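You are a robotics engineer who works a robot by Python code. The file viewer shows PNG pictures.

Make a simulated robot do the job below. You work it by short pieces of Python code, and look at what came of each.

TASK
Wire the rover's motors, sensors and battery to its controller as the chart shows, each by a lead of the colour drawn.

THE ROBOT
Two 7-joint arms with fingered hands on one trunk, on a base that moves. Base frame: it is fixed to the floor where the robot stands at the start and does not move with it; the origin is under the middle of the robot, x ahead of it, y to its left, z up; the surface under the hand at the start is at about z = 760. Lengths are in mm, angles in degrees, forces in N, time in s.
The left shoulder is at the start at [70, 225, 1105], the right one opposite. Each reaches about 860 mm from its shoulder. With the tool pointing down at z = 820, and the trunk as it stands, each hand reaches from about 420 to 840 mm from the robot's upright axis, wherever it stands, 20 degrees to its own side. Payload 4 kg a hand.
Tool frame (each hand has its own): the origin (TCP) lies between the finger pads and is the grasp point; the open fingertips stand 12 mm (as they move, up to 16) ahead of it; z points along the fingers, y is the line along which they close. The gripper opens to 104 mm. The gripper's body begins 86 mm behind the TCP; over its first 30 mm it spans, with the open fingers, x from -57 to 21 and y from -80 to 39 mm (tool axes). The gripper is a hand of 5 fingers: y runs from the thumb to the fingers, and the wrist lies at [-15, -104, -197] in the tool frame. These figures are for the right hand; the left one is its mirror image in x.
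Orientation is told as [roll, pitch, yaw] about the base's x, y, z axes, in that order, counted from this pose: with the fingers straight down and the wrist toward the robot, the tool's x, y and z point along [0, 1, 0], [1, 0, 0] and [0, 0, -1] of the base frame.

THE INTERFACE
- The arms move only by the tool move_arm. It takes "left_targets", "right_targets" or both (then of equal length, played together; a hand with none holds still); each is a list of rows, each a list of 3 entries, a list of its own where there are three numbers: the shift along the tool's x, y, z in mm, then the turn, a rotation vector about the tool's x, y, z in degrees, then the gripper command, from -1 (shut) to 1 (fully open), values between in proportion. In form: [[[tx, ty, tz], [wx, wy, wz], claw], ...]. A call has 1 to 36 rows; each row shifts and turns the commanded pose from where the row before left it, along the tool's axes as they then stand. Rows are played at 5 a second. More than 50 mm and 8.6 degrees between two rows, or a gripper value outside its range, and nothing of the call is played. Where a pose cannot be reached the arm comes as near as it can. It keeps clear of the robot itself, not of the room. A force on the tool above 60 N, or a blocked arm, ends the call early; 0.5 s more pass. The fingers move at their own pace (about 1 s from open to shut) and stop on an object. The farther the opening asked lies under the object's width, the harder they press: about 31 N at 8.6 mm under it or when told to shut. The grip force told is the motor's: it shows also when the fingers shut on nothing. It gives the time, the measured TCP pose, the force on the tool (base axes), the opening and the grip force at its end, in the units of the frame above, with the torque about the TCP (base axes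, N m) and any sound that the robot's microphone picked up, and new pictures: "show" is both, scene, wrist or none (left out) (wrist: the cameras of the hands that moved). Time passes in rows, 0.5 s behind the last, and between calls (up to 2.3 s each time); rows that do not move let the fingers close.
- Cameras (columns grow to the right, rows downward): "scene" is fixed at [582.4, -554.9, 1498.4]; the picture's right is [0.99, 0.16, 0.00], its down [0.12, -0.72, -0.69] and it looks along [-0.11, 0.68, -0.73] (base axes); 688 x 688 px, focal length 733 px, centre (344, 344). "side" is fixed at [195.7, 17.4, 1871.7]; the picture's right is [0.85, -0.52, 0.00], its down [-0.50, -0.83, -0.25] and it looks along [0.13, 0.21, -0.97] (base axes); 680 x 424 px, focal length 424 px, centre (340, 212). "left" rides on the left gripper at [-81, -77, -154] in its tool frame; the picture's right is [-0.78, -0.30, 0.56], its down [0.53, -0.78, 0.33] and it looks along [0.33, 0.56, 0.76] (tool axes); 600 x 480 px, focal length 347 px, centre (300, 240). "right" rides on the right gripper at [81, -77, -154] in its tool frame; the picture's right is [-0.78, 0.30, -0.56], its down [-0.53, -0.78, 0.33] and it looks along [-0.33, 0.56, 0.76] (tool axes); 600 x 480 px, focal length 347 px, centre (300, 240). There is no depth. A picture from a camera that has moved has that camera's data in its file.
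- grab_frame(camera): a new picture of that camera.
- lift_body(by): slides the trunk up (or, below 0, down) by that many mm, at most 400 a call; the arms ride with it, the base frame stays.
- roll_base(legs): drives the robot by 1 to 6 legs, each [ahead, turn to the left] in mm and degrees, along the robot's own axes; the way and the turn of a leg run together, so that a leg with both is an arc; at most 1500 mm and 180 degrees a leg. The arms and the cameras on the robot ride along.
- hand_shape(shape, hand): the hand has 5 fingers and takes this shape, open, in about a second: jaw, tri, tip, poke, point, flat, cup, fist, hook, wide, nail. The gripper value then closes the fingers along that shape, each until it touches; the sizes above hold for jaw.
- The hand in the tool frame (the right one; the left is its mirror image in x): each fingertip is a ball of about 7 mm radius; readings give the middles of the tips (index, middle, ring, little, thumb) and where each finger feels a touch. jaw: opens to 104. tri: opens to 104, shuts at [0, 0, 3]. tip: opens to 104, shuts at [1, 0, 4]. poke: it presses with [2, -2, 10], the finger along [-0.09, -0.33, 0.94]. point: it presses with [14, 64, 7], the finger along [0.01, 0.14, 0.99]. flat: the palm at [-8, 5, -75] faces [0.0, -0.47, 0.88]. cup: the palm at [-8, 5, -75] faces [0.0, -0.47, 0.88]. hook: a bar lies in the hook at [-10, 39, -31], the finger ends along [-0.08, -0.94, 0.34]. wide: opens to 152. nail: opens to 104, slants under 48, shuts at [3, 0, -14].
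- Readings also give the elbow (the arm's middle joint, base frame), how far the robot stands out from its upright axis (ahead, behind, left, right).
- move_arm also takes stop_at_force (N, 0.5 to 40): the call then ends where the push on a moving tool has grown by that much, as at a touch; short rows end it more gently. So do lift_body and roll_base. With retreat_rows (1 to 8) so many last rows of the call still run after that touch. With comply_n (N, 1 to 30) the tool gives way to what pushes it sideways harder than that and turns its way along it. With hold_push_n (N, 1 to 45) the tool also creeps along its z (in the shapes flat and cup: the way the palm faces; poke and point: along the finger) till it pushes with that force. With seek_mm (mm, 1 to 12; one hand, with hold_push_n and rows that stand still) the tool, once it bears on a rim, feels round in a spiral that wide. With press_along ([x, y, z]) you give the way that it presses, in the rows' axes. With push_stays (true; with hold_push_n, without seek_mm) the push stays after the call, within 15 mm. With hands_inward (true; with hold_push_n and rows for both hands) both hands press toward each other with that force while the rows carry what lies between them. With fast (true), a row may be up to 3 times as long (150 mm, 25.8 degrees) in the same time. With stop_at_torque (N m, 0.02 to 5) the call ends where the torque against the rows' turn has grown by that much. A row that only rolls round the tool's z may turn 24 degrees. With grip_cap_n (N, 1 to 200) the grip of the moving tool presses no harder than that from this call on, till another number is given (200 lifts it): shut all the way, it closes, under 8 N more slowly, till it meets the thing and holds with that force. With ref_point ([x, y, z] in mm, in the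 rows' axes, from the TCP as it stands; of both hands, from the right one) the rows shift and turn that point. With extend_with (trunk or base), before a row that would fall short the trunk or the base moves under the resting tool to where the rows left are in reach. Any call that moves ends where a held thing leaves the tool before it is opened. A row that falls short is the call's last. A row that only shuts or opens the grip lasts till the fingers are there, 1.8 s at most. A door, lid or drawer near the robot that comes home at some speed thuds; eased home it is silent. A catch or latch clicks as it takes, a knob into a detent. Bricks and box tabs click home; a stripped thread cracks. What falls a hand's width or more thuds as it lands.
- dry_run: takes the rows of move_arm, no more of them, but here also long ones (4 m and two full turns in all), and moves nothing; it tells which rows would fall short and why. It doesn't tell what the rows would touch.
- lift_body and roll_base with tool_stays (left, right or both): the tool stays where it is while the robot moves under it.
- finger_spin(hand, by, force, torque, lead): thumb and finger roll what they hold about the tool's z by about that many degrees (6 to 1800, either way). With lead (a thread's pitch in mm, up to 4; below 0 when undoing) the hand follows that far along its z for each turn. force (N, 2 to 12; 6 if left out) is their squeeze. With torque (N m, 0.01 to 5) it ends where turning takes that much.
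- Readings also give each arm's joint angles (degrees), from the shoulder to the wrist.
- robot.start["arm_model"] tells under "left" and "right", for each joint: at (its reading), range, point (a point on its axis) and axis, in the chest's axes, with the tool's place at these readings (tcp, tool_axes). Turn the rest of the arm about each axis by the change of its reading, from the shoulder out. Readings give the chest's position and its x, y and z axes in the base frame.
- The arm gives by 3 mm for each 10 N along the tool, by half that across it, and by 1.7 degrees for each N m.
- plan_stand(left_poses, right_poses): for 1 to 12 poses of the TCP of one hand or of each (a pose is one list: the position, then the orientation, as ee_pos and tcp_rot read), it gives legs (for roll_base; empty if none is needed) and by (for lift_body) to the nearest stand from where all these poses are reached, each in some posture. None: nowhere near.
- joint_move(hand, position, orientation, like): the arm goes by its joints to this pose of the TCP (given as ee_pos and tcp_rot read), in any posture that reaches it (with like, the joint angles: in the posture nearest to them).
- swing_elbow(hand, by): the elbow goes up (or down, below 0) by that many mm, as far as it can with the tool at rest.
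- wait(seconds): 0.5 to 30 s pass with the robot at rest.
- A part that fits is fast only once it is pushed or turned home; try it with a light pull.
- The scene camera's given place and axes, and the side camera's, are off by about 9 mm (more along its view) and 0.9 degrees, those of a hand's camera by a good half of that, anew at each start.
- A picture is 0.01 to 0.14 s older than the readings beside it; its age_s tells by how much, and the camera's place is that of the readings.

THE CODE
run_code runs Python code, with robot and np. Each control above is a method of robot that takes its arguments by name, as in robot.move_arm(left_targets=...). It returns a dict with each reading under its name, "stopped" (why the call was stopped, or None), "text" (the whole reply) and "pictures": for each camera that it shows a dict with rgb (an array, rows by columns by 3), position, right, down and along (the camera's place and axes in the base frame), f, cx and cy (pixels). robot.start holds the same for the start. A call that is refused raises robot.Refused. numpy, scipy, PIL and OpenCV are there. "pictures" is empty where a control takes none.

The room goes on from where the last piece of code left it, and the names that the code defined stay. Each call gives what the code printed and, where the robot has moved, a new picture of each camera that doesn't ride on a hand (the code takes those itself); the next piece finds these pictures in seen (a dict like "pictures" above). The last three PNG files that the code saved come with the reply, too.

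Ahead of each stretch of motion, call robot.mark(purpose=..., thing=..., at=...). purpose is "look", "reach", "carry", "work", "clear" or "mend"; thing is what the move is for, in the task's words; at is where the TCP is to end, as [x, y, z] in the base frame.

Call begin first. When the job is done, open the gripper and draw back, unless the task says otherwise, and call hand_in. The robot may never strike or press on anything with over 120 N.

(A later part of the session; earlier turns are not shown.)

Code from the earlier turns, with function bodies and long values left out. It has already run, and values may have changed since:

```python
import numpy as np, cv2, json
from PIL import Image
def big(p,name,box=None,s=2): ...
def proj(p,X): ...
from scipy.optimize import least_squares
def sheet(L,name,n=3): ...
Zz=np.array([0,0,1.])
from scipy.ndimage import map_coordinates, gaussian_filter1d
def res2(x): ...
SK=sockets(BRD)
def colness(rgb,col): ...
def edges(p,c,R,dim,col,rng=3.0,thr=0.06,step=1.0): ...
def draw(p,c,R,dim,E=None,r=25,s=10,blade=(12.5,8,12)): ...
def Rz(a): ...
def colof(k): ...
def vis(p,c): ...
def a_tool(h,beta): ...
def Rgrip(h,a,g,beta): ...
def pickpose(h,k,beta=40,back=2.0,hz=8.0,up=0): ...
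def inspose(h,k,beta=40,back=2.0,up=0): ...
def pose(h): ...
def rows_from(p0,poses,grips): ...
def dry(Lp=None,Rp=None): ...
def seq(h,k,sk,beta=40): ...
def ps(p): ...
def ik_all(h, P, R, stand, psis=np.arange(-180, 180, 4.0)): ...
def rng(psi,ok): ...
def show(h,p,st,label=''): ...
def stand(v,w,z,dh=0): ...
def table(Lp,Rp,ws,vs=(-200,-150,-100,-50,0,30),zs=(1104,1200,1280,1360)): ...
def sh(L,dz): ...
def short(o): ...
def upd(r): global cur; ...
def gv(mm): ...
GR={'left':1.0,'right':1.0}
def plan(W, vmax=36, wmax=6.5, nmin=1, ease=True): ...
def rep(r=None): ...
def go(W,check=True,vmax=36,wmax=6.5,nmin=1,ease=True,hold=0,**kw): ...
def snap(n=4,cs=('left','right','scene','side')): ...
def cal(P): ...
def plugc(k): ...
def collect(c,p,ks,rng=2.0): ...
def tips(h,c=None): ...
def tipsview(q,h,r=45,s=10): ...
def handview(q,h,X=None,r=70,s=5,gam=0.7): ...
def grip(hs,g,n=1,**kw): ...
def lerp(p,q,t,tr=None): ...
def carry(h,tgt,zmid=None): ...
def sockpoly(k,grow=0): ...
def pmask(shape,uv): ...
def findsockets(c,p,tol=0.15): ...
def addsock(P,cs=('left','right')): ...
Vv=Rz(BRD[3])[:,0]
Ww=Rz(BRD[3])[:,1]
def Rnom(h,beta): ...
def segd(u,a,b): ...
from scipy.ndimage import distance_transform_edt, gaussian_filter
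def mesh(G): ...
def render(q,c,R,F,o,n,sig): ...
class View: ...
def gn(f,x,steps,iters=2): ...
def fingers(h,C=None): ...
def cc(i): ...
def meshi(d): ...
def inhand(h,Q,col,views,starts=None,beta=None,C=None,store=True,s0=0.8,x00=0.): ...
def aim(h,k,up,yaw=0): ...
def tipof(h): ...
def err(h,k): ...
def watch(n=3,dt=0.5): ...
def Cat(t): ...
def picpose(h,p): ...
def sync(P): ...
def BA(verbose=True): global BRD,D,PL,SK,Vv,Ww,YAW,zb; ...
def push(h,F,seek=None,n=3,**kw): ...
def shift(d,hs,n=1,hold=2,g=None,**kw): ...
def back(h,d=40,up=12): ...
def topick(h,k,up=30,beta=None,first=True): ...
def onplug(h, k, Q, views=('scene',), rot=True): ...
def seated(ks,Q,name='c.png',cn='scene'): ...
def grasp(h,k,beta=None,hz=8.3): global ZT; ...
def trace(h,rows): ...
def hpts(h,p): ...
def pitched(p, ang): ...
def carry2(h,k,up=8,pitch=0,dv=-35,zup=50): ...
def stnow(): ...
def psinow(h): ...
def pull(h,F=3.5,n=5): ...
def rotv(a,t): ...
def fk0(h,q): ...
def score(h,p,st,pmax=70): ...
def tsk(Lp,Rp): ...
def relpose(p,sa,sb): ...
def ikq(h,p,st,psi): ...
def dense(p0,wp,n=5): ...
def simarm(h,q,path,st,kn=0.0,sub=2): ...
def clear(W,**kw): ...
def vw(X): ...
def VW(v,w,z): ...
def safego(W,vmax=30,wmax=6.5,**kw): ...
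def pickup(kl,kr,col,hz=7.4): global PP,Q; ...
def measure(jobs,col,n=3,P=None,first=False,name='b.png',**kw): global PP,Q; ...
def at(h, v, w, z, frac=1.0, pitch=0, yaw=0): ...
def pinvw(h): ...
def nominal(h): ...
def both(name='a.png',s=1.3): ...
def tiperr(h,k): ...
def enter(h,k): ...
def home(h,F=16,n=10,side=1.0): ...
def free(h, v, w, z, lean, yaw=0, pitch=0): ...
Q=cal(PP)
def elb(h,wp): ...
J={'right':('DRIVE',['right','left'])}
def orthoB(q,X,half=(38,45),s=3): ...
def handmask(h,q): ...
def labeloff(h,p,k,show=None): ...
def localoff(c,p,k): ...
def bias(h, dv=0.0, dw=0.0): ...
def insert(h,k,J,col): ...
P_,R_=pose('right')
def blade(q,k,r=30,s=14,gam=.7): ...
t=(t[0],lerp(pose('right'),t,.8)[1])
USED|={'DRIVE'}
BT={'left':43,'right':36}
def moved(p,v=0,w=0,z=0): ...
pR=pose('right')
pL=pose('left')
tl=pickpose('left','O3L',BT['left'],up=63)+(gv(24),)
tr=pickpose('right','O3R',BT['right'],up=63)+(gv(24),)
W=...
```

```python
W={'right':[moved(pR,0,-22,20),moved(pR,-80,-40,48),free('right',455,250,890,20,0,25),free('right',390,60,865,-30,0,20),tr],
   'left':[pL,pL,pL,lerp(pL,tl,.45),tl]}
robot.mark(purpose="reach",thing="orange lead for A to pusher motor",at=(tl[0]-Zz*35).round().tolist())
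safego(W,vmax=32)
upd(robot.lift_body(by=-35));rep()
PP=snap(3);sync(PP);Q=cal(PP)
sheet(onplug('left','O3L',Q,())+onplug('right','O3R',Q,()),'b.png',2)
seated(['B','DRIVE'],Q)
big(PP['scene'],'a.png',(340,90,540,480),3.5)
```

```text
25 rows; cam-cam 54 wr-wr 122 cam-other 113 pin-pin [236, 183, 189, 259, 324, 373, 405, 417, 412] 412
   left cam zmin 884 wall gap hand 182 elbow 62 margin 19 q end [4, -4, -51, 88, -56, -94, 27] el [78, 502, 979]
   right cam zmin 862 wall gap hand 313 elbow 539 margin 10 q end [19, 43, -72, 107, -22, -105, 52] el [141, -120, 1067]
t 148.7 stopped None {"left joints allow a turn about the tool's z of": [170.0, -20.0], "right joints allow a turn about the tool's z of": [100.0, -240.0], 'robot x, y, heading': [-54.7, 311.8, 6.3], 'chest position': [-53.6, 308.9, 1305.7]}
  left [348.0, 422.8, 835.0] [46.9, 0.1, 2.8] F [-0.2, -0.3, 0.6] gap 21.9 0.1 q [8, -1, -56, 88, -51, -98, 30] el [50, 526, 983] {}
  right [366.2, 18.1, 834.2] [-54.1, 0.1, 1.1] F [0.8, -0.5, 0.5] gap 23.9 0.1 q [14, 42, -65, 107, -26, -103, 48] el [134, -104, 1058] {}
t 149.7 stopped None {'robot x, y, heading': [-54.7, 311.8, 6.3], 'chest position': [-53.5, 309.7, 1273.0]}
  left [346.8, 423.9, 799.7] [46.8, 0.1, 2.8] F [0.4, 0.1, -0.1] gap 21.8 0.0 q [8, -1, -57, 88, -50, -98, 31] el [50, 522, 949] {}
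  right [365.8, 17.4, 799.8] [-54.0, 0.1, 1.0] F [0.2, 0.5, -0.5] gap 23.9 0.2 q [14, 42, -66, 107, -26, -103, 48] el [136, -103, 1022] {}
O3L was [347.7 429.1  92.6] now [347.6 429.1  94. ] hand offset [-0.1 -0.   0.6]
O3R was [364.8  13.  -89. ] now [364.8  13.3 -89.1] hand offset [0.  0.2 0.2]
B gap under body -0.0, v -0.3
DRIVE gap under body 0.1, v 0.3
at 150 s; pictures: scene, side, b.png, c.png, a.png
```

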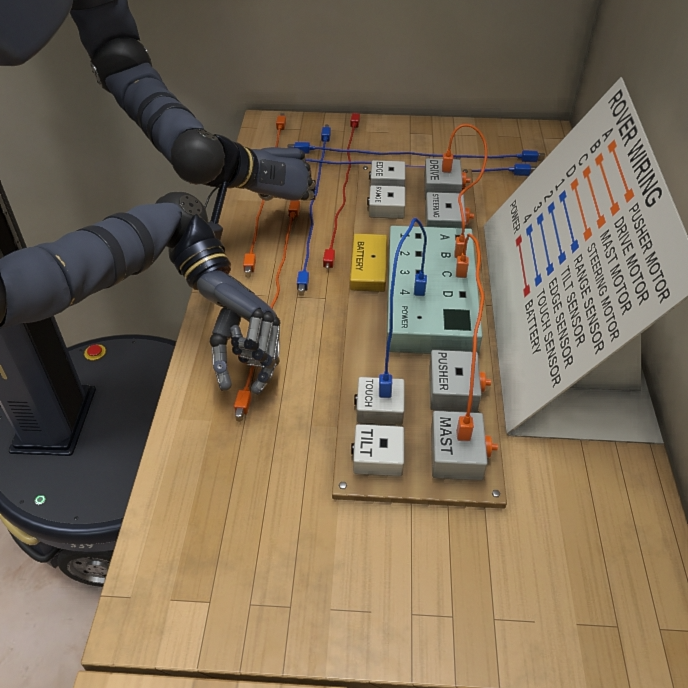

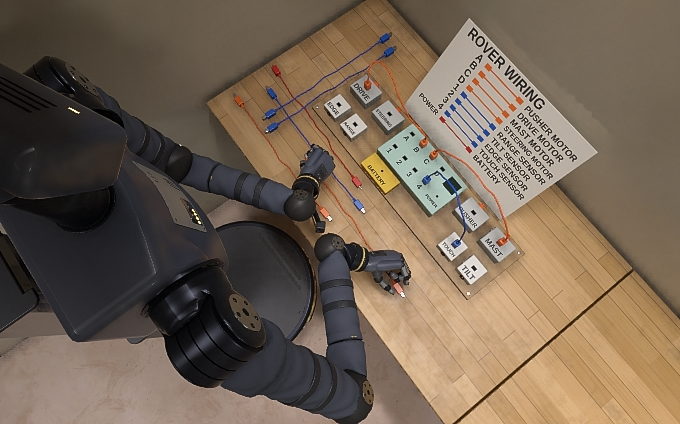

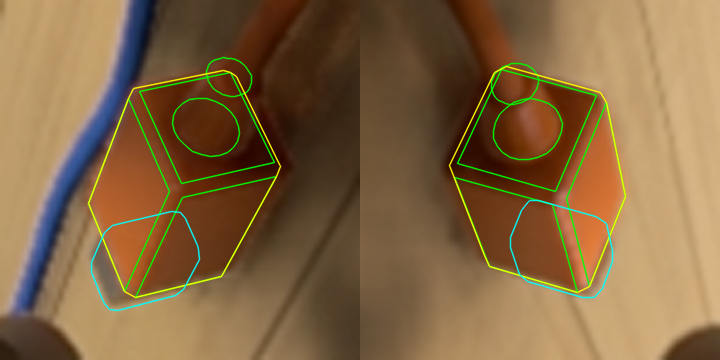

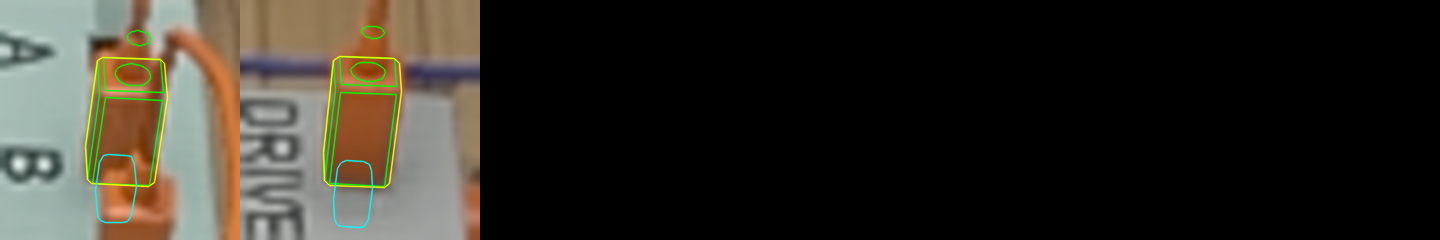

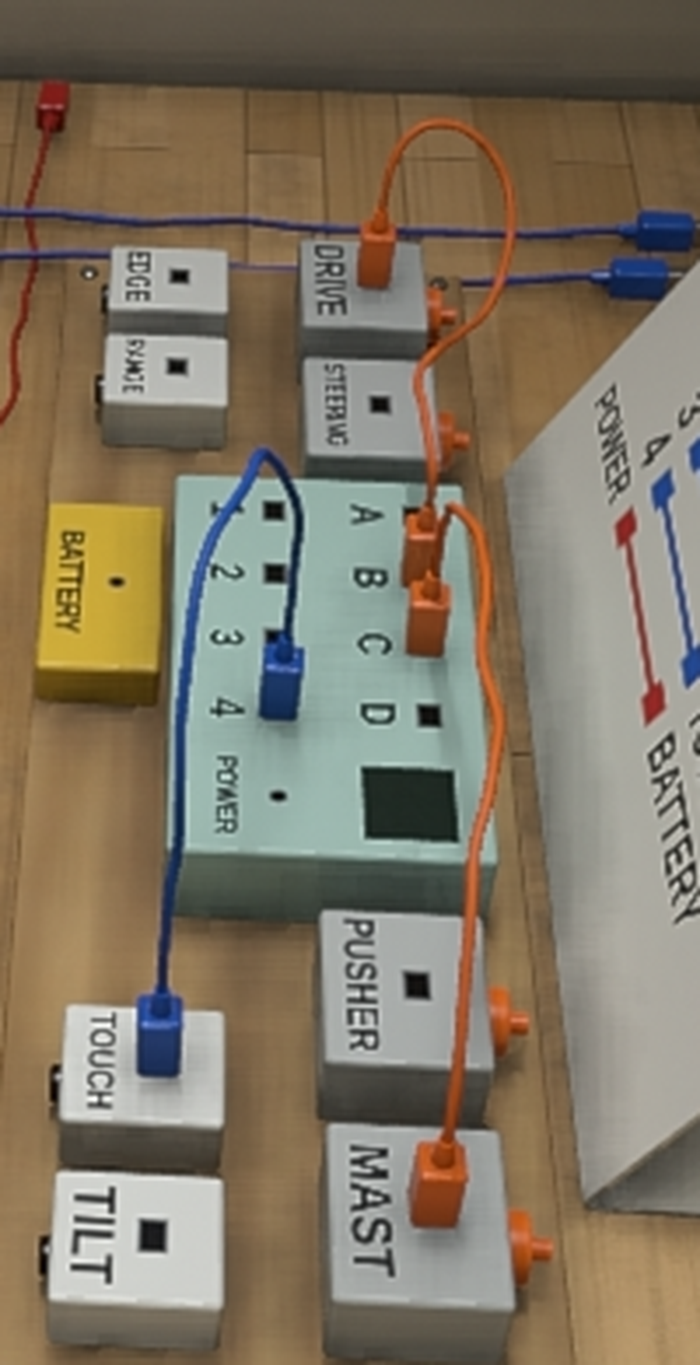

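```python
ARCH={}
def cordmask(q,col):
    a=q['rgb'].astype(float);R_,G_,B_=a[...,0],a[...,1],a[...,2];s=a.sum(-1)+20
    if col=='b': return (B_-R_)/s>0.085
    if col=='o': return ((R_-G_)/s>0.175)&((G_-B_)/s>0.04)
    return ((R_-G_)/s>0.2)&((G_-B_)/s<0.07)
def arch(a,b,col,Q,views=('scene','side'),N=16,Lc=366,init=None):
    A_=SK[a]+Zz*38;B_=SK[b]+Zz*38;t=np.linspace(0,1,N+1);span=np.linalg.norm(A_-B_);hgt=np.sqrt(max(Lc**2-span**2,100))*.43
    DT={v:distance_transform_edt(~cordmask(Q[v],col)) for v in views};best=None
    for lean in([0,.4,-.4,.8] if init is None else [None]):
        X=init if lean is None else A_+np.outer((1-np.cos(np.pi*t))/2,B_-A_)+np.outer(np.sin(np.pi*t)*hgt,Zz*np.cos(lean)+Vv*np.sin(lean))
        def f(x,w):
            P=np.vstack([A_-Zz*Lc/N,A_,x.reshape(-1,3),B_,B_-Zz*Lc/N]);C=P[1:-1];M=np.vstack([C[1:-1],(C[1:]+C[:-1])/2]);r=[]
            for v in views:
                uv=proj(Q[v],M)-.5;d=map_coordinates(DT[v],[uv[:,1],uv[:,0]],order=1,mode='nearest');r.append(w*np.sqrt(np.log1p((d/3)**2))*3)
            r.append((np.linalg.norm(np.diff(C,axis=0),axis=1)-Lc/N)/1.0);r.append((np.diff(P,2,axis=0)/3.5).ravel());return np.concatenate(r)
        x=X[1:-1].ravel()
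        for w in(.3,1): s=least_squares(f,x,args=(w,),max_nfev=40);x=s.x
        if best is None or s.cost<best[0]:best=(s.cost,np.vstack([A_,x.reshape(-1,3),B_]))
    ARCH[(a,b)]=best[1];print(a,b,'cost %.0f'%best[0],[vw(p) for p in best[1][::2]]);return best[1]
def archview(Q,name='a.png'):
    L=[]
    for v,box,s in(('scene',(330,80,560,480),2.2),('side',(300,40,540,290),3.5)):
        im=cv2.resize(Q[v]['rgb'][box[1]:box[3],box[0]:box[2]],None,fx=s,fy=s,interpolation=cv2.INTER_CUBIC)
        for X in ARCH.values():
            for u in (proj(Q[v],X)-box[:2])*s: cv2.circle(im,(int(u[0]),int(u[1])),2,(0,255,0),-1)
        L.append(im)
    H=max(a.shape[0] for a in L);Image.fromarray(np.hstack([np.pad(a,((0,H-a.shape[0]),(0,0),(0,0))) for a in L])).save(name)
arch('C','MAST','o',Q);arch('s4','TOUCH','b',Q);arch('B','DRIVE','o',Q);archview(Q)
```

```text
C MAST cost 22 [[648, 194, 850], [646, 176, 891], [646, 140, 920], [647, 98, 937], [644, 54, 942], [646, 8, 936], [640, -33, 917], [638, -67, 887], [637, -87, 846]]
s4 TOUCH cost 35 [[588, 152, 850], [588, 146, 895], [582, 131, 938], [570, 103, 971], [558, 62, 983], [548, 23, 965], [547, -1, 927], [545, -14, 883], [545, -22, 838]]
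B DRIVE cost 68 [[648, 236, 850], [640, 246, 892], [625, 273, 925], [620, 314, 942], [634, 358, 943], [654, 396, 930], [666, 434, 910], [651, 469, 887], [637, 463, 846]]
at 150 s; pictures: a.png
```

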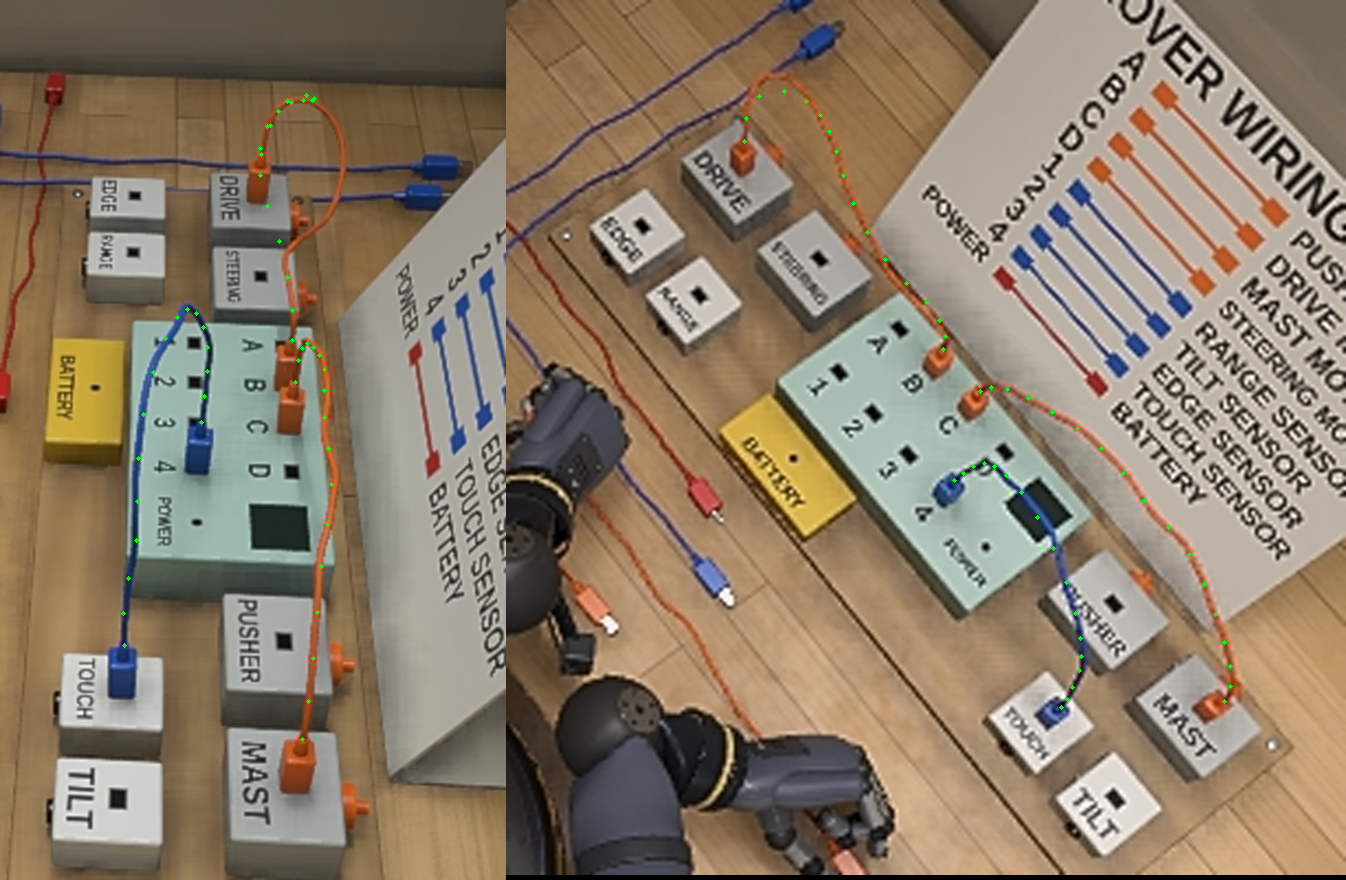

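```python
pickup('O3L','O3R','o',hz=7.0)
nominal('left');nominal('right')
pl,pr=pinvw('left'),pinvw('right')
W={'left':[at('left',pl[0]+8,pl[1]-12,812,.1),at('left',450,315,900,.6),at('left',525,262,938),at('left',590,268,928)],
   'right':[at('right',pr[0]+8,pr[1]+2,812,.1),at('right',440,-45,900,.6),at('right',520,-62,938),at('right',590,-52,928)]}
robot.mark(purpose="carry",thing="orange lead for A to pusher motor",at=aim('left','A',8)[0].round().tolist())
safego(W,vmax=28,wmax=6)
PP=snap(2);sync(PP);Q=cal(PP);both()
```

```text
t 151.4 stopped None {"left joints allow a turn about the tool's z of": [150.0, -20.0], "right joints allow a turn about the tool's z of": [110.0, -250.0], 'robot x, y, heading': [-54.7, 311.8, 6.3], 'chest position': [-53.7, 309.8, 1271.6]}
  left [349.8, 426.7, 770.8] [47.4, -0.3, 3.9] F [0.4, 0.3, 0.0] gap 21.8 0.0 q [10, -1, -59, 82, -48, -97, 37] el [56, 525, 949] {}
  right [365.2, 18.2, 771.0] [-54.2, -0.1, 0.6] F [-0.5, -1.4, -0.6] gap 23.9 0.2 q [13, 39, -66, 101, -27, -100, 51] el [134, -92, 1015] {}
t 152.7 stopped None {"left joints allow a turn about the tool's z of": [150.0, -20.0], "right joints allow a turn about the tool's z of": [110.0, -250.0], 'robot x, y, heading': [-54.7, 311.8, 6.3], 'chest position': [-54.1, 309.7, 1271.7]}
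  left [350.1, 426.5, 771.0] [47.4, -0.3, 3.9] F [-0.6, 2.9, 6.8] gap 9.7 13.1 q [10, -1, -59, 81, -49, -97, 37] el [61, 524, 948] {'left_mean force': [0.48, 0.17, 1.6], 'left_touch': [[-2.2, 10.0, 6.5], None, None, None, [-0.3, -9.1, 2.8]]}
  right [364.9, 18.2, 771.2] [-54.1, 0.0, 0.7] F [-0.2, 0.2, -0.4] gap 11.1 6.2 q [13, 39, -66, 101, -27, -100, 51] el [134, -92, 1015] {'right_mean force': [-0.02, 0.02, 0.16], 'right_touch': [[0.9, 6.0, 4.5], None, None, None, [-0.2, -10.1, 3.1]]}
left ['left'] cost 0.325 [-0.1, 0.4, -0.2, 0.4, -1.1, -2.4, 0.8] sd [0.6, 0.4, 0.3, 1.7, 0.9, 1.9, 0.3] tip [343.3, 457.3, 769.2]
right ['right'] cost 0.234 [-0.1, 0.1, 0.3, 1.1, -0.1, -0.5, 0.0] sd [0.6, 0.3, 0.1, 1.3, 0.8, 1.5, 0.2] tip [361.9, -12.5, 770.5]
20 rows; cam-cam 53 wr-wr 128 cam-other 117 pin-pin [411, 396, 385, 376, 367, 355, 341, 329, 325, 322] 321
   left cam zmin 841 wall gap hand 267 elbow 145 margin 15 q end [25, -8, -14, 83, 25, -60, 27] el [196, 493, 983]
   right cam zmin 822 wall gap hand 538 elbow 787 margin 15 q end [34, 55, -34, 70, 100, -48, -2] el [177, -174, 1119]
t 157.5 stopped None {"left joints allow a turn about the tool's z of": [20.0, -110.0], "right joints allow a turn about the tool's z of": [130.0, -50.0], 'robot x, y, heading': [-54.7, 311.8, 6.3], 'chest position': [-53.9, 309.5, 1271.4]}
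  left [564.1, 322.3, 926.4] [-43.4, 0.4, 4.9] F [-0.1, 0.3, -0.4] gap 10.3 12.3 q [37, 12, -44, 82, 37, -47, 53] el [188, 620, 1019] {'left_touch': [[-2.9, 6.9, 3.9], None, None, None, [-2.2, -8.9, 3.4]]}
  right [593.5, 2.3, 927.4] [36.1, 0.3, 5.3] F [0.6, 0.3, -0.4] gap 13.0 6.6 q [34, 56, -35, 69, 100, -48, -2] el [195, -158, 1117] {'right_touch': [[0.8, 6.3, 3.6], None, None, None, [-0.2, -9.8, 3.1]]}
at 158 s; pictures: scene, side, b.png, a.png
```

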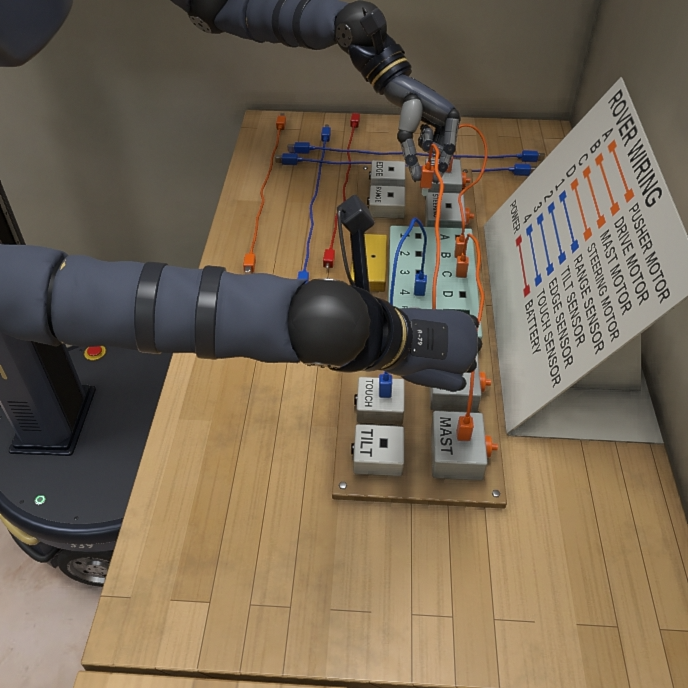

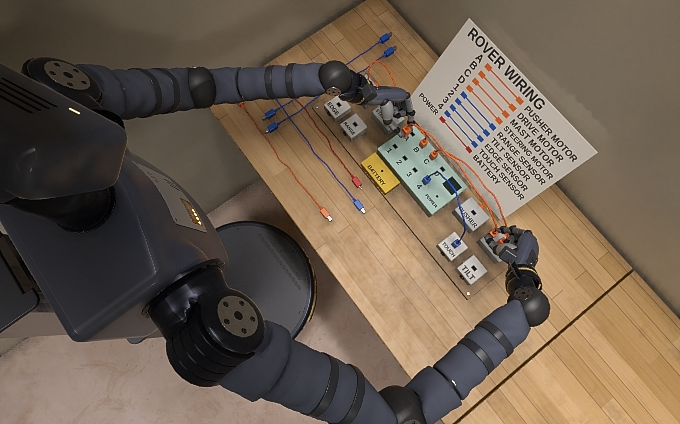

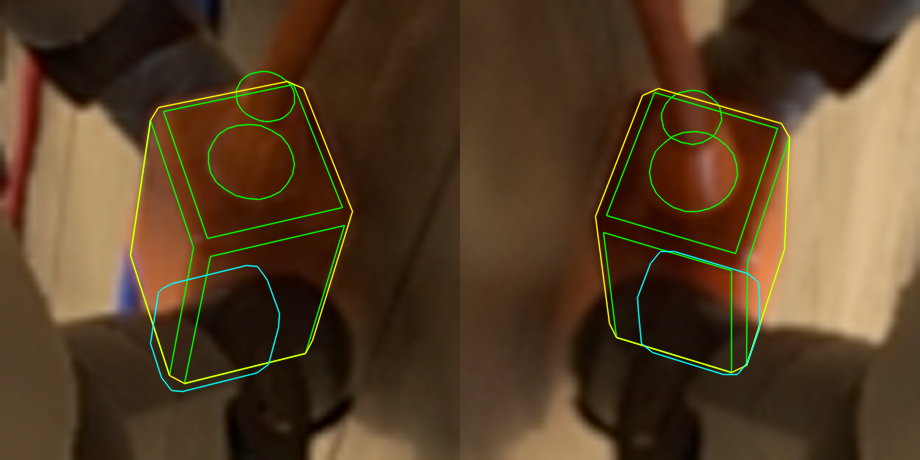

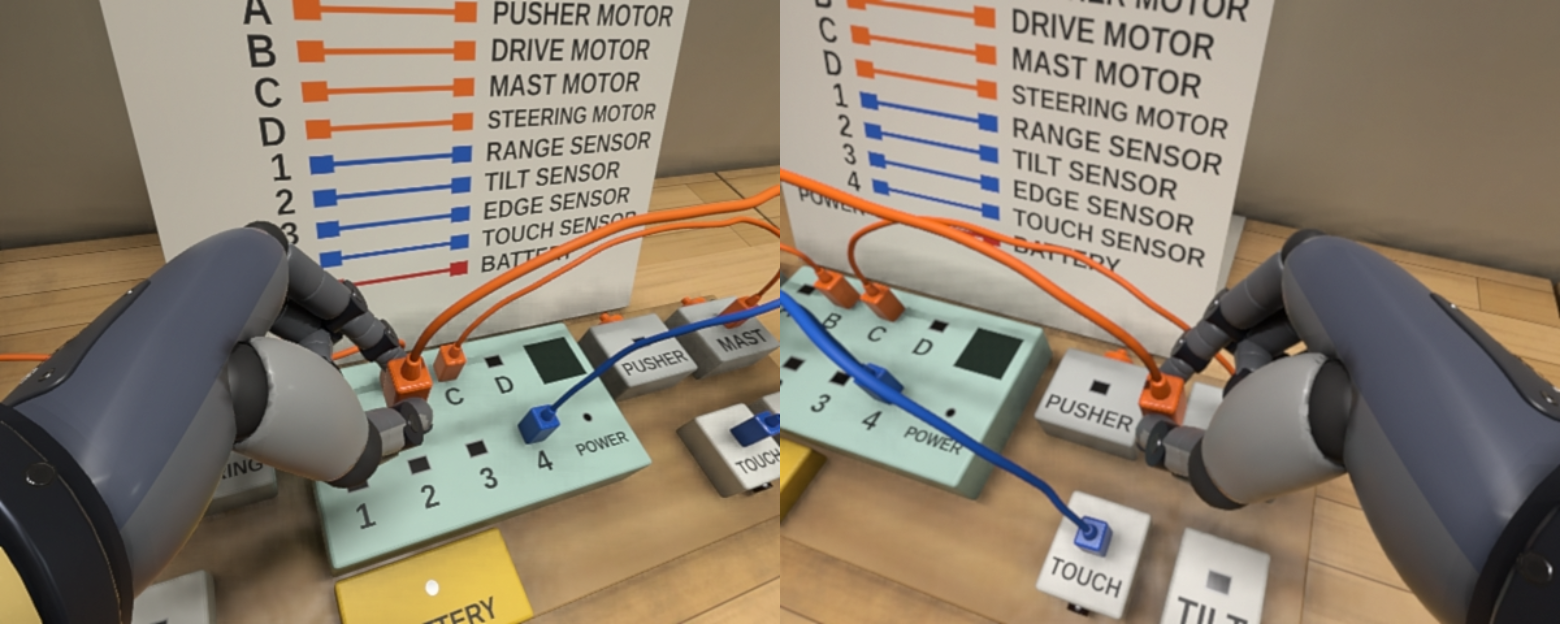

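```python
L=inhand('left',Q,'o',['left','scene'],beta=BT['left'])+inhand('right',Q,'o',['right'],beta=BT['right']);bias('right',-1.5)
W={'left':[at('left',595,276,880),at('left',625,278,858),aim('left','A',8)],'right':[at('right',592,-15,876),at('right',618,4,856),aim('right','PUSHER',8)]}
safego(W,vmax=9,wmax=3,stop_at_force=4)
J={'left':('A',['left','scene']),'right':('PUSHER',['right'])}
measure(J,'o');both()
```

```text
left ['left', 'scene'] cost 0.476 [-1.2, 0.8, -0.9, 2.3, -1.8, -1.6, 1.0, 0.0, -0.4] sd [0.3, 0.2, 0.1, 0.9, 0.4, 0.8, 0.2] tip [562.8, 316.7, 898.9]
right ['right'] cost 0.437 [-0.3, -0.7, -0.3, -0.7, -3.4, 3.8, 0.8] sd [0.6, 0.3, 0.1, 1.2, 0.5, 1.0, 0.2] tip [594.1, 2.4, 897.6]
16 rows; cam-cam 349 wr-wr 545 cam-other 397 pin-pin [316, 309, 302, 294, 286, 278, 273, 269] 268
   left cam zmin 1022 wall gap hand 263 elbow 71 margin 30 q end [41, 7, -47, 56, 44, -30, 41] el [267, 570, 1032]
   right cam zmin 1027 wall gap hand 734 elbow 770 margin 45 q end [41, 37, -38, 47, 98, -46, -12] el [241, -97, 1078]
t 163.5 stopped None {"left joints allow a turn about the tool's z of": [10.0, -80.0], "right joints allow a turn about the tool's z of": [90.0, -20.0], 'robot x, y, heading': [-54.7, 311.8, 6.3], 'chest position': [-53.9, 309.8, 1271.4]}
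  left [619.2, 342.3, 847.4] [-41.4, -1.6, 7.5] F [-0.5, -0.3, -0.4] gap 10.0 13.6 q [41, 7, -46, 56, 44, -31, 40] el [213, 591, 1032] {'left_touch': [[-1.2, 6.8, 4.0], None, None, None, [-1.8, -9.4, 4.0]]}
  right [634.4, 68.7, 845.9] [39.3, 2.1, 4.5] F [0.2, 0.5, -0.7] gap 13.1 9.6 q [40, 38, -36, 48, 98, -46, -11] el [249, -78, 1074] {'right_touch': [[1.2, 6.6, 3.6], None, None, None, [-0.9, -9.5, 1.8]]}
left sees ['D', 's1', 's2', 's3'] offset [-0.67 -0.11  0.11] res 0.15
right sees ['D', 'POWER'] offset [-0.59 -0.78 -0.19] res 0.25
left ['left', 'scene'] cost 0.420 [-0.8, 1.6, -0.1, -1.2, -1.3, -5.1, 1.2, 0.1, 0.2] sd [0.4, 0.2, 0.2, 1.1, 0.7, 0.8, 0.2] tip [615.9, 338.9, 819.0]
left A tip v,w,z [-3.06  1.61  7.31] tilt v,w [-3.5  0.1] yaw 3.4
right ['right'] cost 0.418 [-0.1, -0.7, -0.3, -1.8, -2.5, 3.3, 0.7] sd [0.6, 0.3, 0.1, 1.2, 0.8, 1.1, 0.2] tip [632.4, 71.8, 816.6]
right PUSHER tip v,w,z [-0.52 -0.89  8.92] tilt v,w [1.3 0.9] yaw 0.8
at 164 s; pictures: scene, side, b.png, a.png
```

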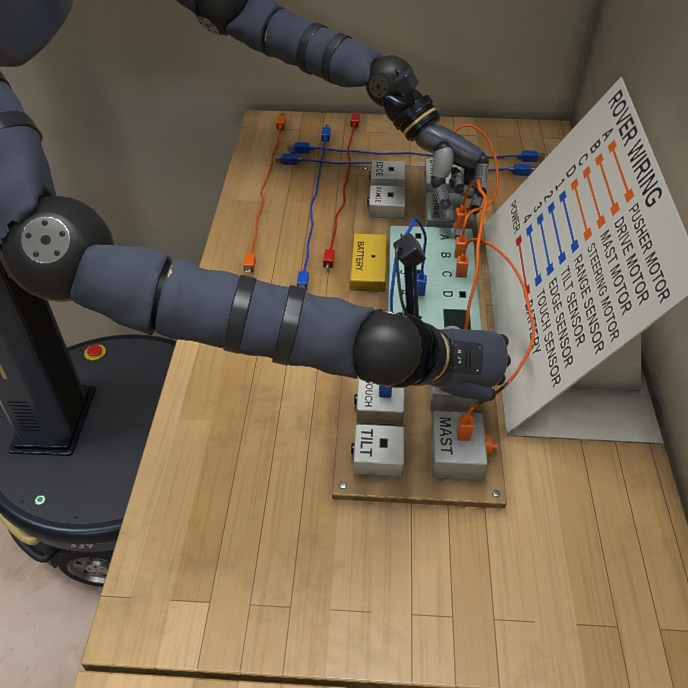

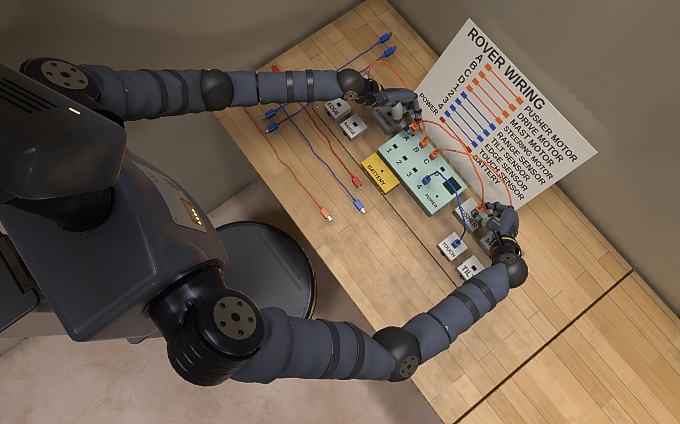

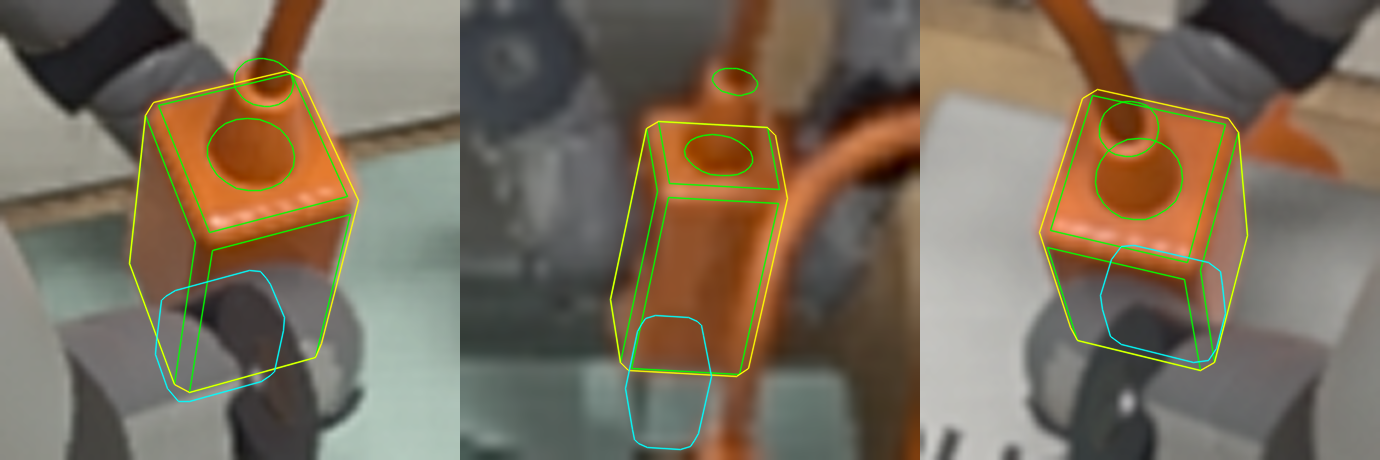

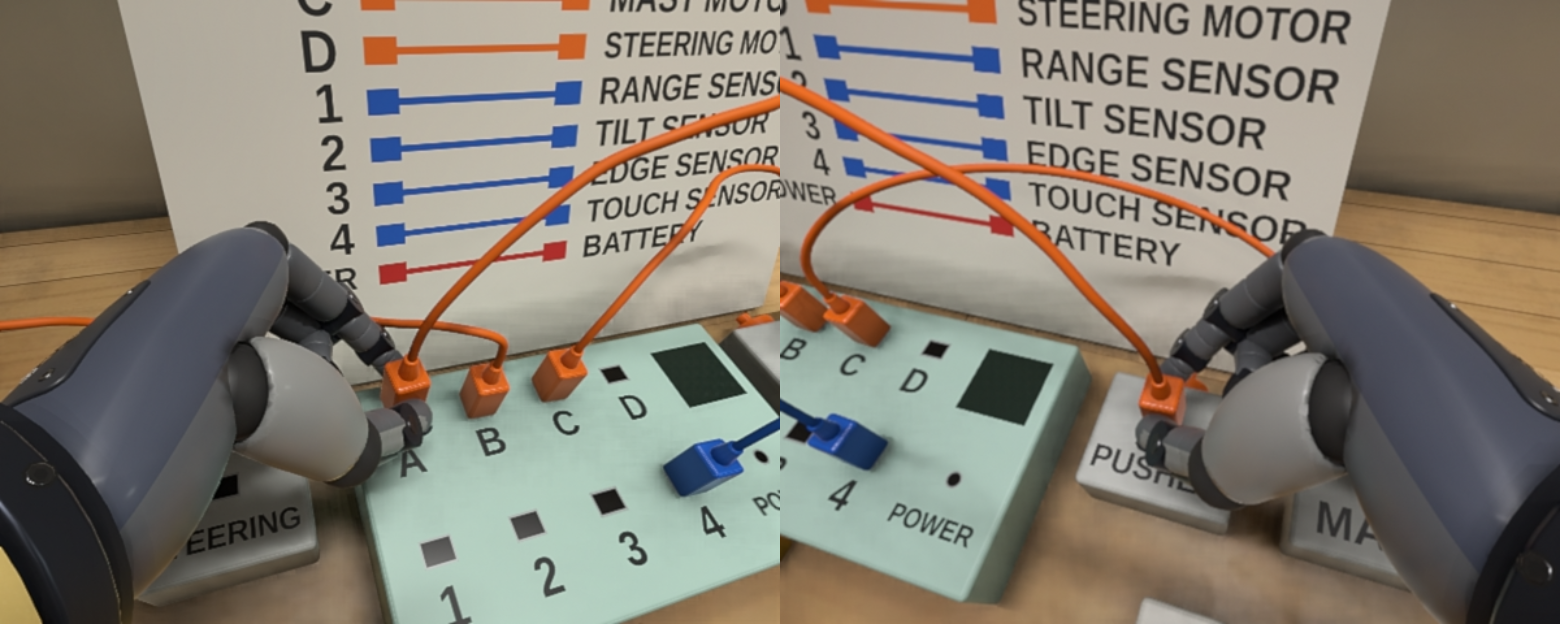

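```python
bias('right',-1.3)
go({'left':[aim('left','A',2.2)],'right':[aim('right','PUSHER',2.2)]},vmax=3,wmax=2.5,hold=1)
measure(J,'o')
```

```text
t 164.8 stopped None {"left joints allow a turn about the tool's z of": [0.0, -80.0], "right joints allow a turn about the tool's z of": [90.0, -20.0], 'robot x, y, heading': [-54.7, 311.8, 6.3], 'chest position': [-53.8, 309.8, 1271.4]}
  left [621.5, 342.7, 844.8] [-41.6, -5.1, 4.5] F [0.1, 0.4, -0.2] gap 10.0 13.2 q [42, 7, -48, 53, 53, -26, 30] el [218, 594, 1032] {'left_touch': [[-1.5, 6.3, 3.8], None, None, None, [-1.5, -9.7, 2.9]]}
  right [635.5, 70.8, 840.5] [38.6, 2.1, 4.0] F [-0.2, -0.1, 0.1] gap 12.2 6.2 q [40, 37, -37, 48, 97, -45, -11] el [247, -75, 1075] {'right_touch': [[0.5, 6.7, 3.8], None, None, None, [0.3, -10.3, 2.8]]}
left sees ['D', 's1', 's2', 's3'] offset [ 0.97  0.06 -0.16] res 0.24
right sees ['D', 'POWER'] offset [1.08 1.24 0.22] res 0.25
left ['left', 'scene'] cost 0.438 [-1.4, 1.6, -0.2, -1.8, -0.7, -5.2, 0.8, 0.0, -0.2] sd [0.3, 0.2, 0.1, 0.9, 0.7, 0.8, 0.2] tip [620.0, 338.6, 814.7]
left A tip v,w,z [0.97 0.92 2.96] tilt v,w [-0.1  0.6] yaw 1.0
right ['right'] cost 0.425 [-0.1, -0.8, -0.7, -2.2, -2.8, 4.1, 0.6] sd [0.6, 0.3, 0.1, 1.3, 0.8, 1.0, 0.2] tip [634.5, 72.9, 810.0]
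right PUSHER tip v,w,z [1.64 0.05 2.25] tilt v,w [ 2.3 -0.1] yaw 0.7
at 165 s; pictures: scene, side, b.png
```

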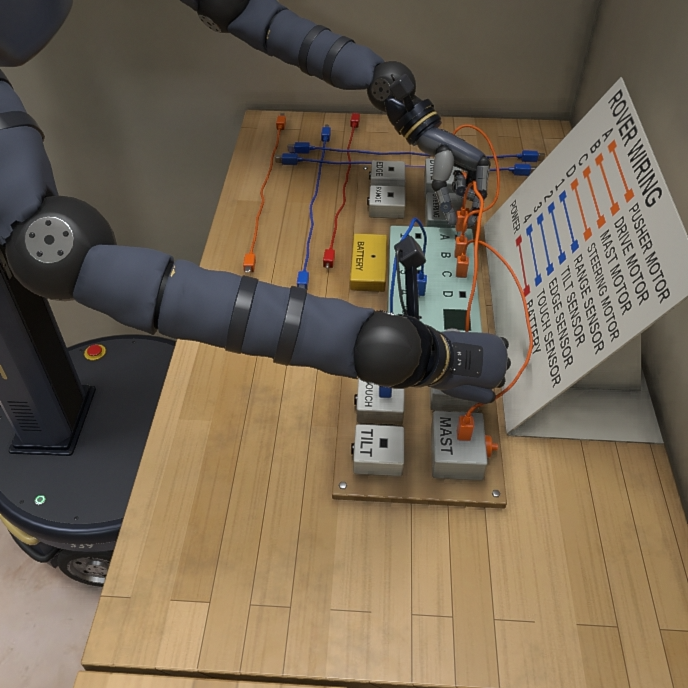

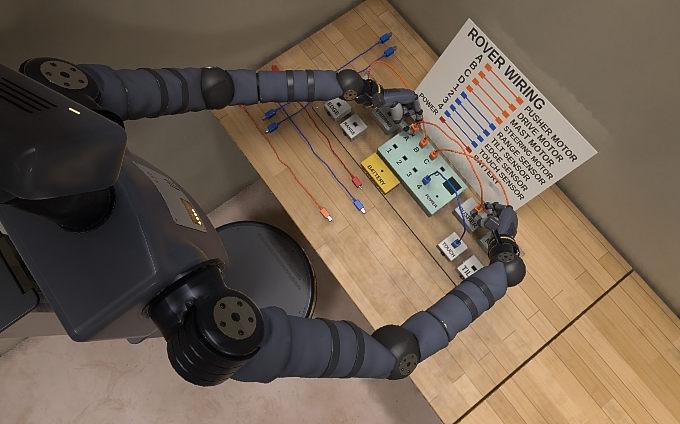

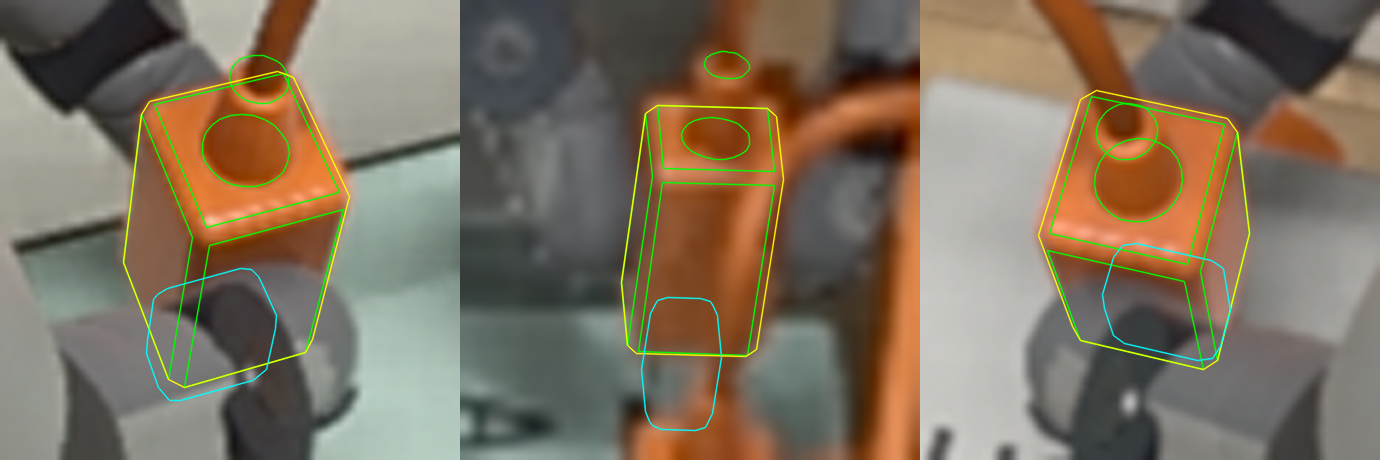

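```python
def enter(h,k,F=3.5):
    e=tiperr(h,k);P,R=pose(h);d=-e[0]*Vv-e[1]*Ww;a=min(e[2],0.8)-0.2-e[2]
    return go({h:[(P+d+Zz*a,R),(P+d+Zz*(-6.5-e[2]),R)]},vmax=1.7,wmax=2,ease=False,stop_at_force=F,check=False)
def insert(h,k,J,col,b=None,F=3.5):
    bias(h,b if b is not None else (-1.2 if (h=='right' and len(J[h][1])==1) else 0))
    r=enter(h,k,F);measure({h:J[h]},col,s0=1.2,name='a.png');e=tiperr(h,k)
    if e[2]>-3.2:
        print('ON THE RIM',e);r=push(h,15,seek=2.5);hd=r.get('heard')
    else: hd=home(h,15)
    measure({h:J[h]},col,s0=1.5)
    if hd and 'snap' in hd: pull(h,2.2,6);return True
    print('NO SNAP');return False
robot.mark(purpose="work",thing="orange plug into controller socket A",at=aim('left','A',-12.5)[0].round().tolist())
insert('left','A',J,'o')
```

```text
t 166.8 stopped stopped in row 6 (left hand): the force on the tool changed by as much as was asked; the commanded pose now lies on the row's line, as far along as the tool got {"left joints allow a turn about the tool's z of": [0.0, -80.0], 'robot x, y, heading': [-54.7, 311.8, 6.3], 'chest position': [-54.1, 309.8, 1271.3], 'stopped in row 6 (left hand)': "the force on the tool changed by as much as was asked; the commanded pose now lies on the row's line, as far along as the tool got"}
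  left [619.2, 340.6, 836.4] [-41.6, -5.1, 4.4] F [-0.4, 0.9, 1.5] gap 10.0 13.4 q [41, 7, -49, 52, 54, -25, 28] el [216, 588, 1035] {'left_touch': [[-1.2, 5.3, 3.8], None, None, None, [-2.0, -10.7, 3.1]]}
  right [635.1, 70.9, 840.6] [38.6, 2.0, 4.0] F [-0.6, -0.3, 0.4] gap 12.2 6.1 q [40, 37, -37, 48, 97, -45, -11] el [249, -73, 1073] {'right_touch': [[1.2, 6.0, 3.9], None, None, None, [-0.2, -9.8, 3.0]]}
left sees ['D', 's1', 's2', 's3'] offset [ 0.43  0.5  -0.02] res 0.26
left ['left', 'scene'] cost 0.425 [-1.5, 1.8, 0.1, -2.2, 0.3, -5.9, 1.0, 0.1, 0.1] sd [0.4, 0.2, 0.2, 1.0, 0.6, 0.9, 0.2] tip [618.3, 337.7, 808.1]
left A tip v,w,z [-0.77  0.13 -3.56] tilt v,w [-0.7  1.6] yaw 1.4
left home: heard None F [-1.8, 2.4, 13.8] sank 5.7 None rot [-42.0, -5.7, 4.5]
left sees ['D', 's1', 's2', 's3'] offset [-0.28  1.47 -0.7 ] res 0.45
left ['left', 'scene'] cost 0.399 [-3.1, 2.0, -0.2, 0.3, 0.1, -6.1, 1.5, 0.3, -0.1] sd [0.4, 0.2, 0.1, 1.1, 0.6, 0.8, 0.2] tip [619.3, 336.3, 801.9]
left A tip v,w,z [ 0.04 -1.34 -9.78] tilt v,w [-0.5  1.1] yaw -1.0
NO SNAP
at 169 s; pictures: scene, side, a.png, b.png
```

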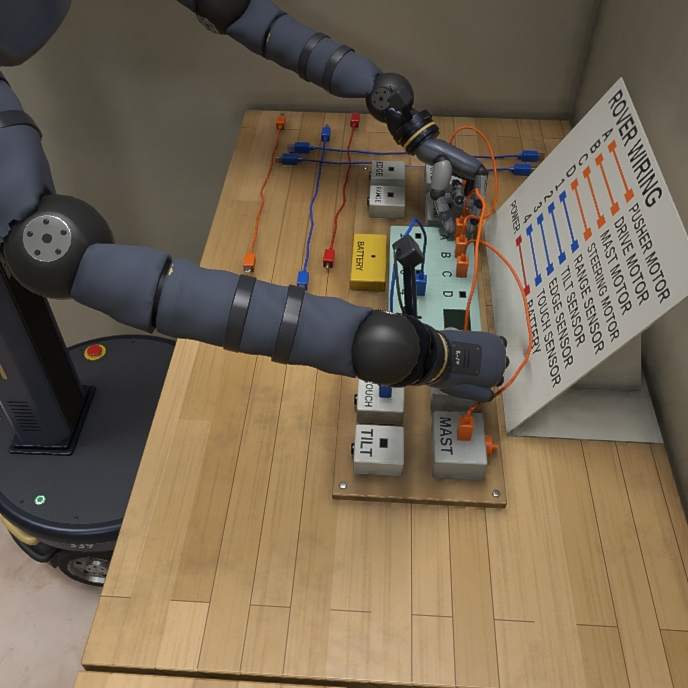

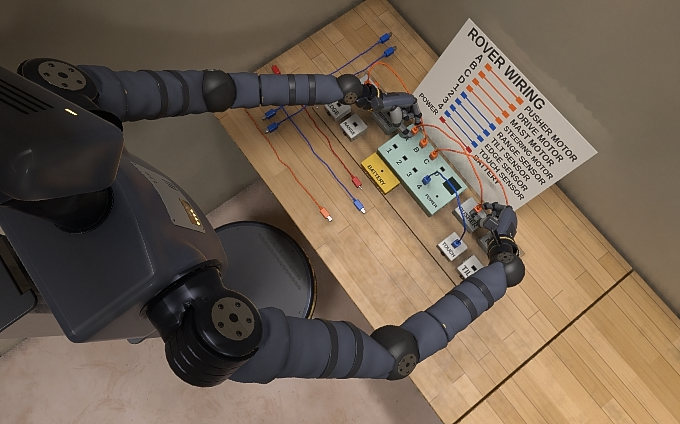

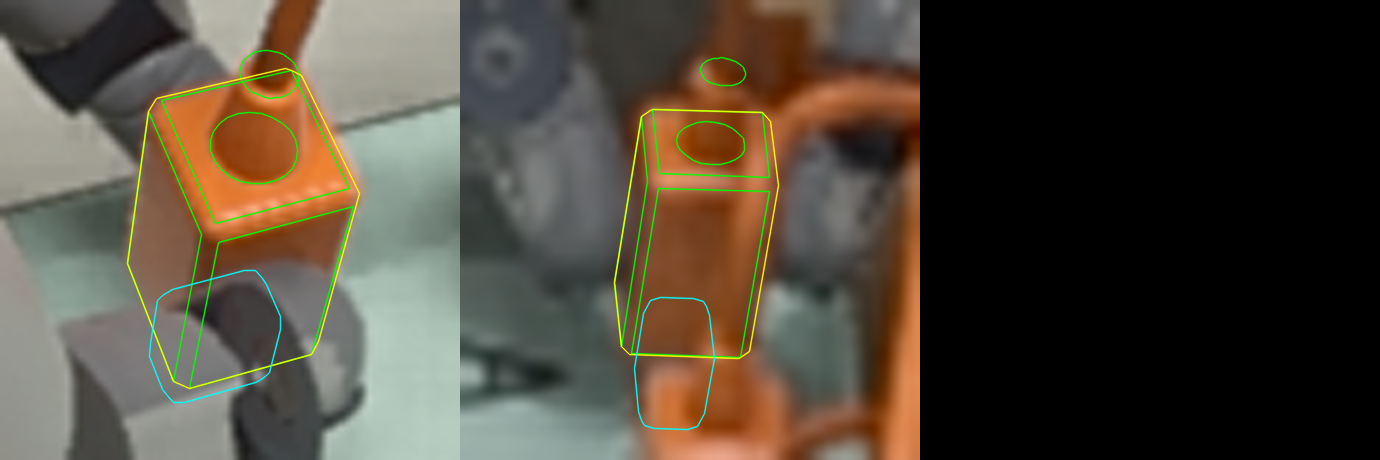

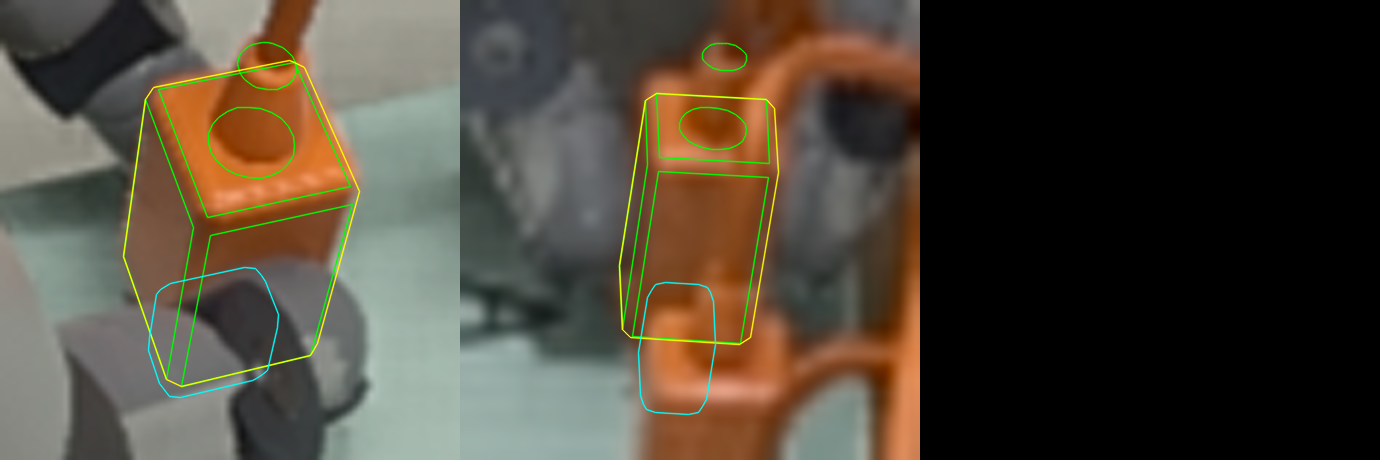

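```python
def home(h,F=18,n=9,cap=24,null=None):
    R=pose(h)[1];d=(R.T@(-Zz)).tolist();s_=(R.T@(np.zeros(3) if null is None else np.r_[np.array(null[:2])*0.35,0])/2).tolist()
    rows=[[s_,[0,0,0],GR[h]]]*2+[[[0,0,0],[0,0,0],GR[h]]]*(n-2)
    z0=pose(h)[0][2];r=upd(robot.move_arm(**{h+'_targets':rows},hold_push_n=F,press_along=d,grip_cap_n=cap))
    print(h,'home: heard',r.get('heard'),'F',r[h+'_ft_force'],'grip',r[h+'_finger_force'],'sank',round(z0-pose(h)[0][2],1),'z',pose(h)[0][2],r['stopped'],'rot',r[h+'_tcp_rot']);return r.get('heard')
hd=home('left',17,7,24,null=[-1.8,2.4])
measure({'left':J['left']},'o',s0=3,x00=-3)
```

```text
left home: heard snap F [-3.9, 3.4, 16.6] grip 23.9 sank 3.0 z 824.7 None rot [-42.2, -5.6, 4.5]
left sees ['D', 's1', 's2', 's3'] offset [-0.31  1.01 -0.25] res 0.17
left ['left', 'scene'] cost 0.441 [-4.8, 1.9, -1.0, -2.3, -1.7, -5.6, 0.9, 0.3, 0.4] sd [0.4, 0.2, 0.2, 1.1, 0.6, 0.7, 0.2] tip [619.6, 336.6, 799.3]
left A tip v,w,z [  0.37  -1.05 -12.36] tilt v,w [ 0.1 -1.1] yaw 1.4
at 171 s; pictures: scene, side, b.png
```

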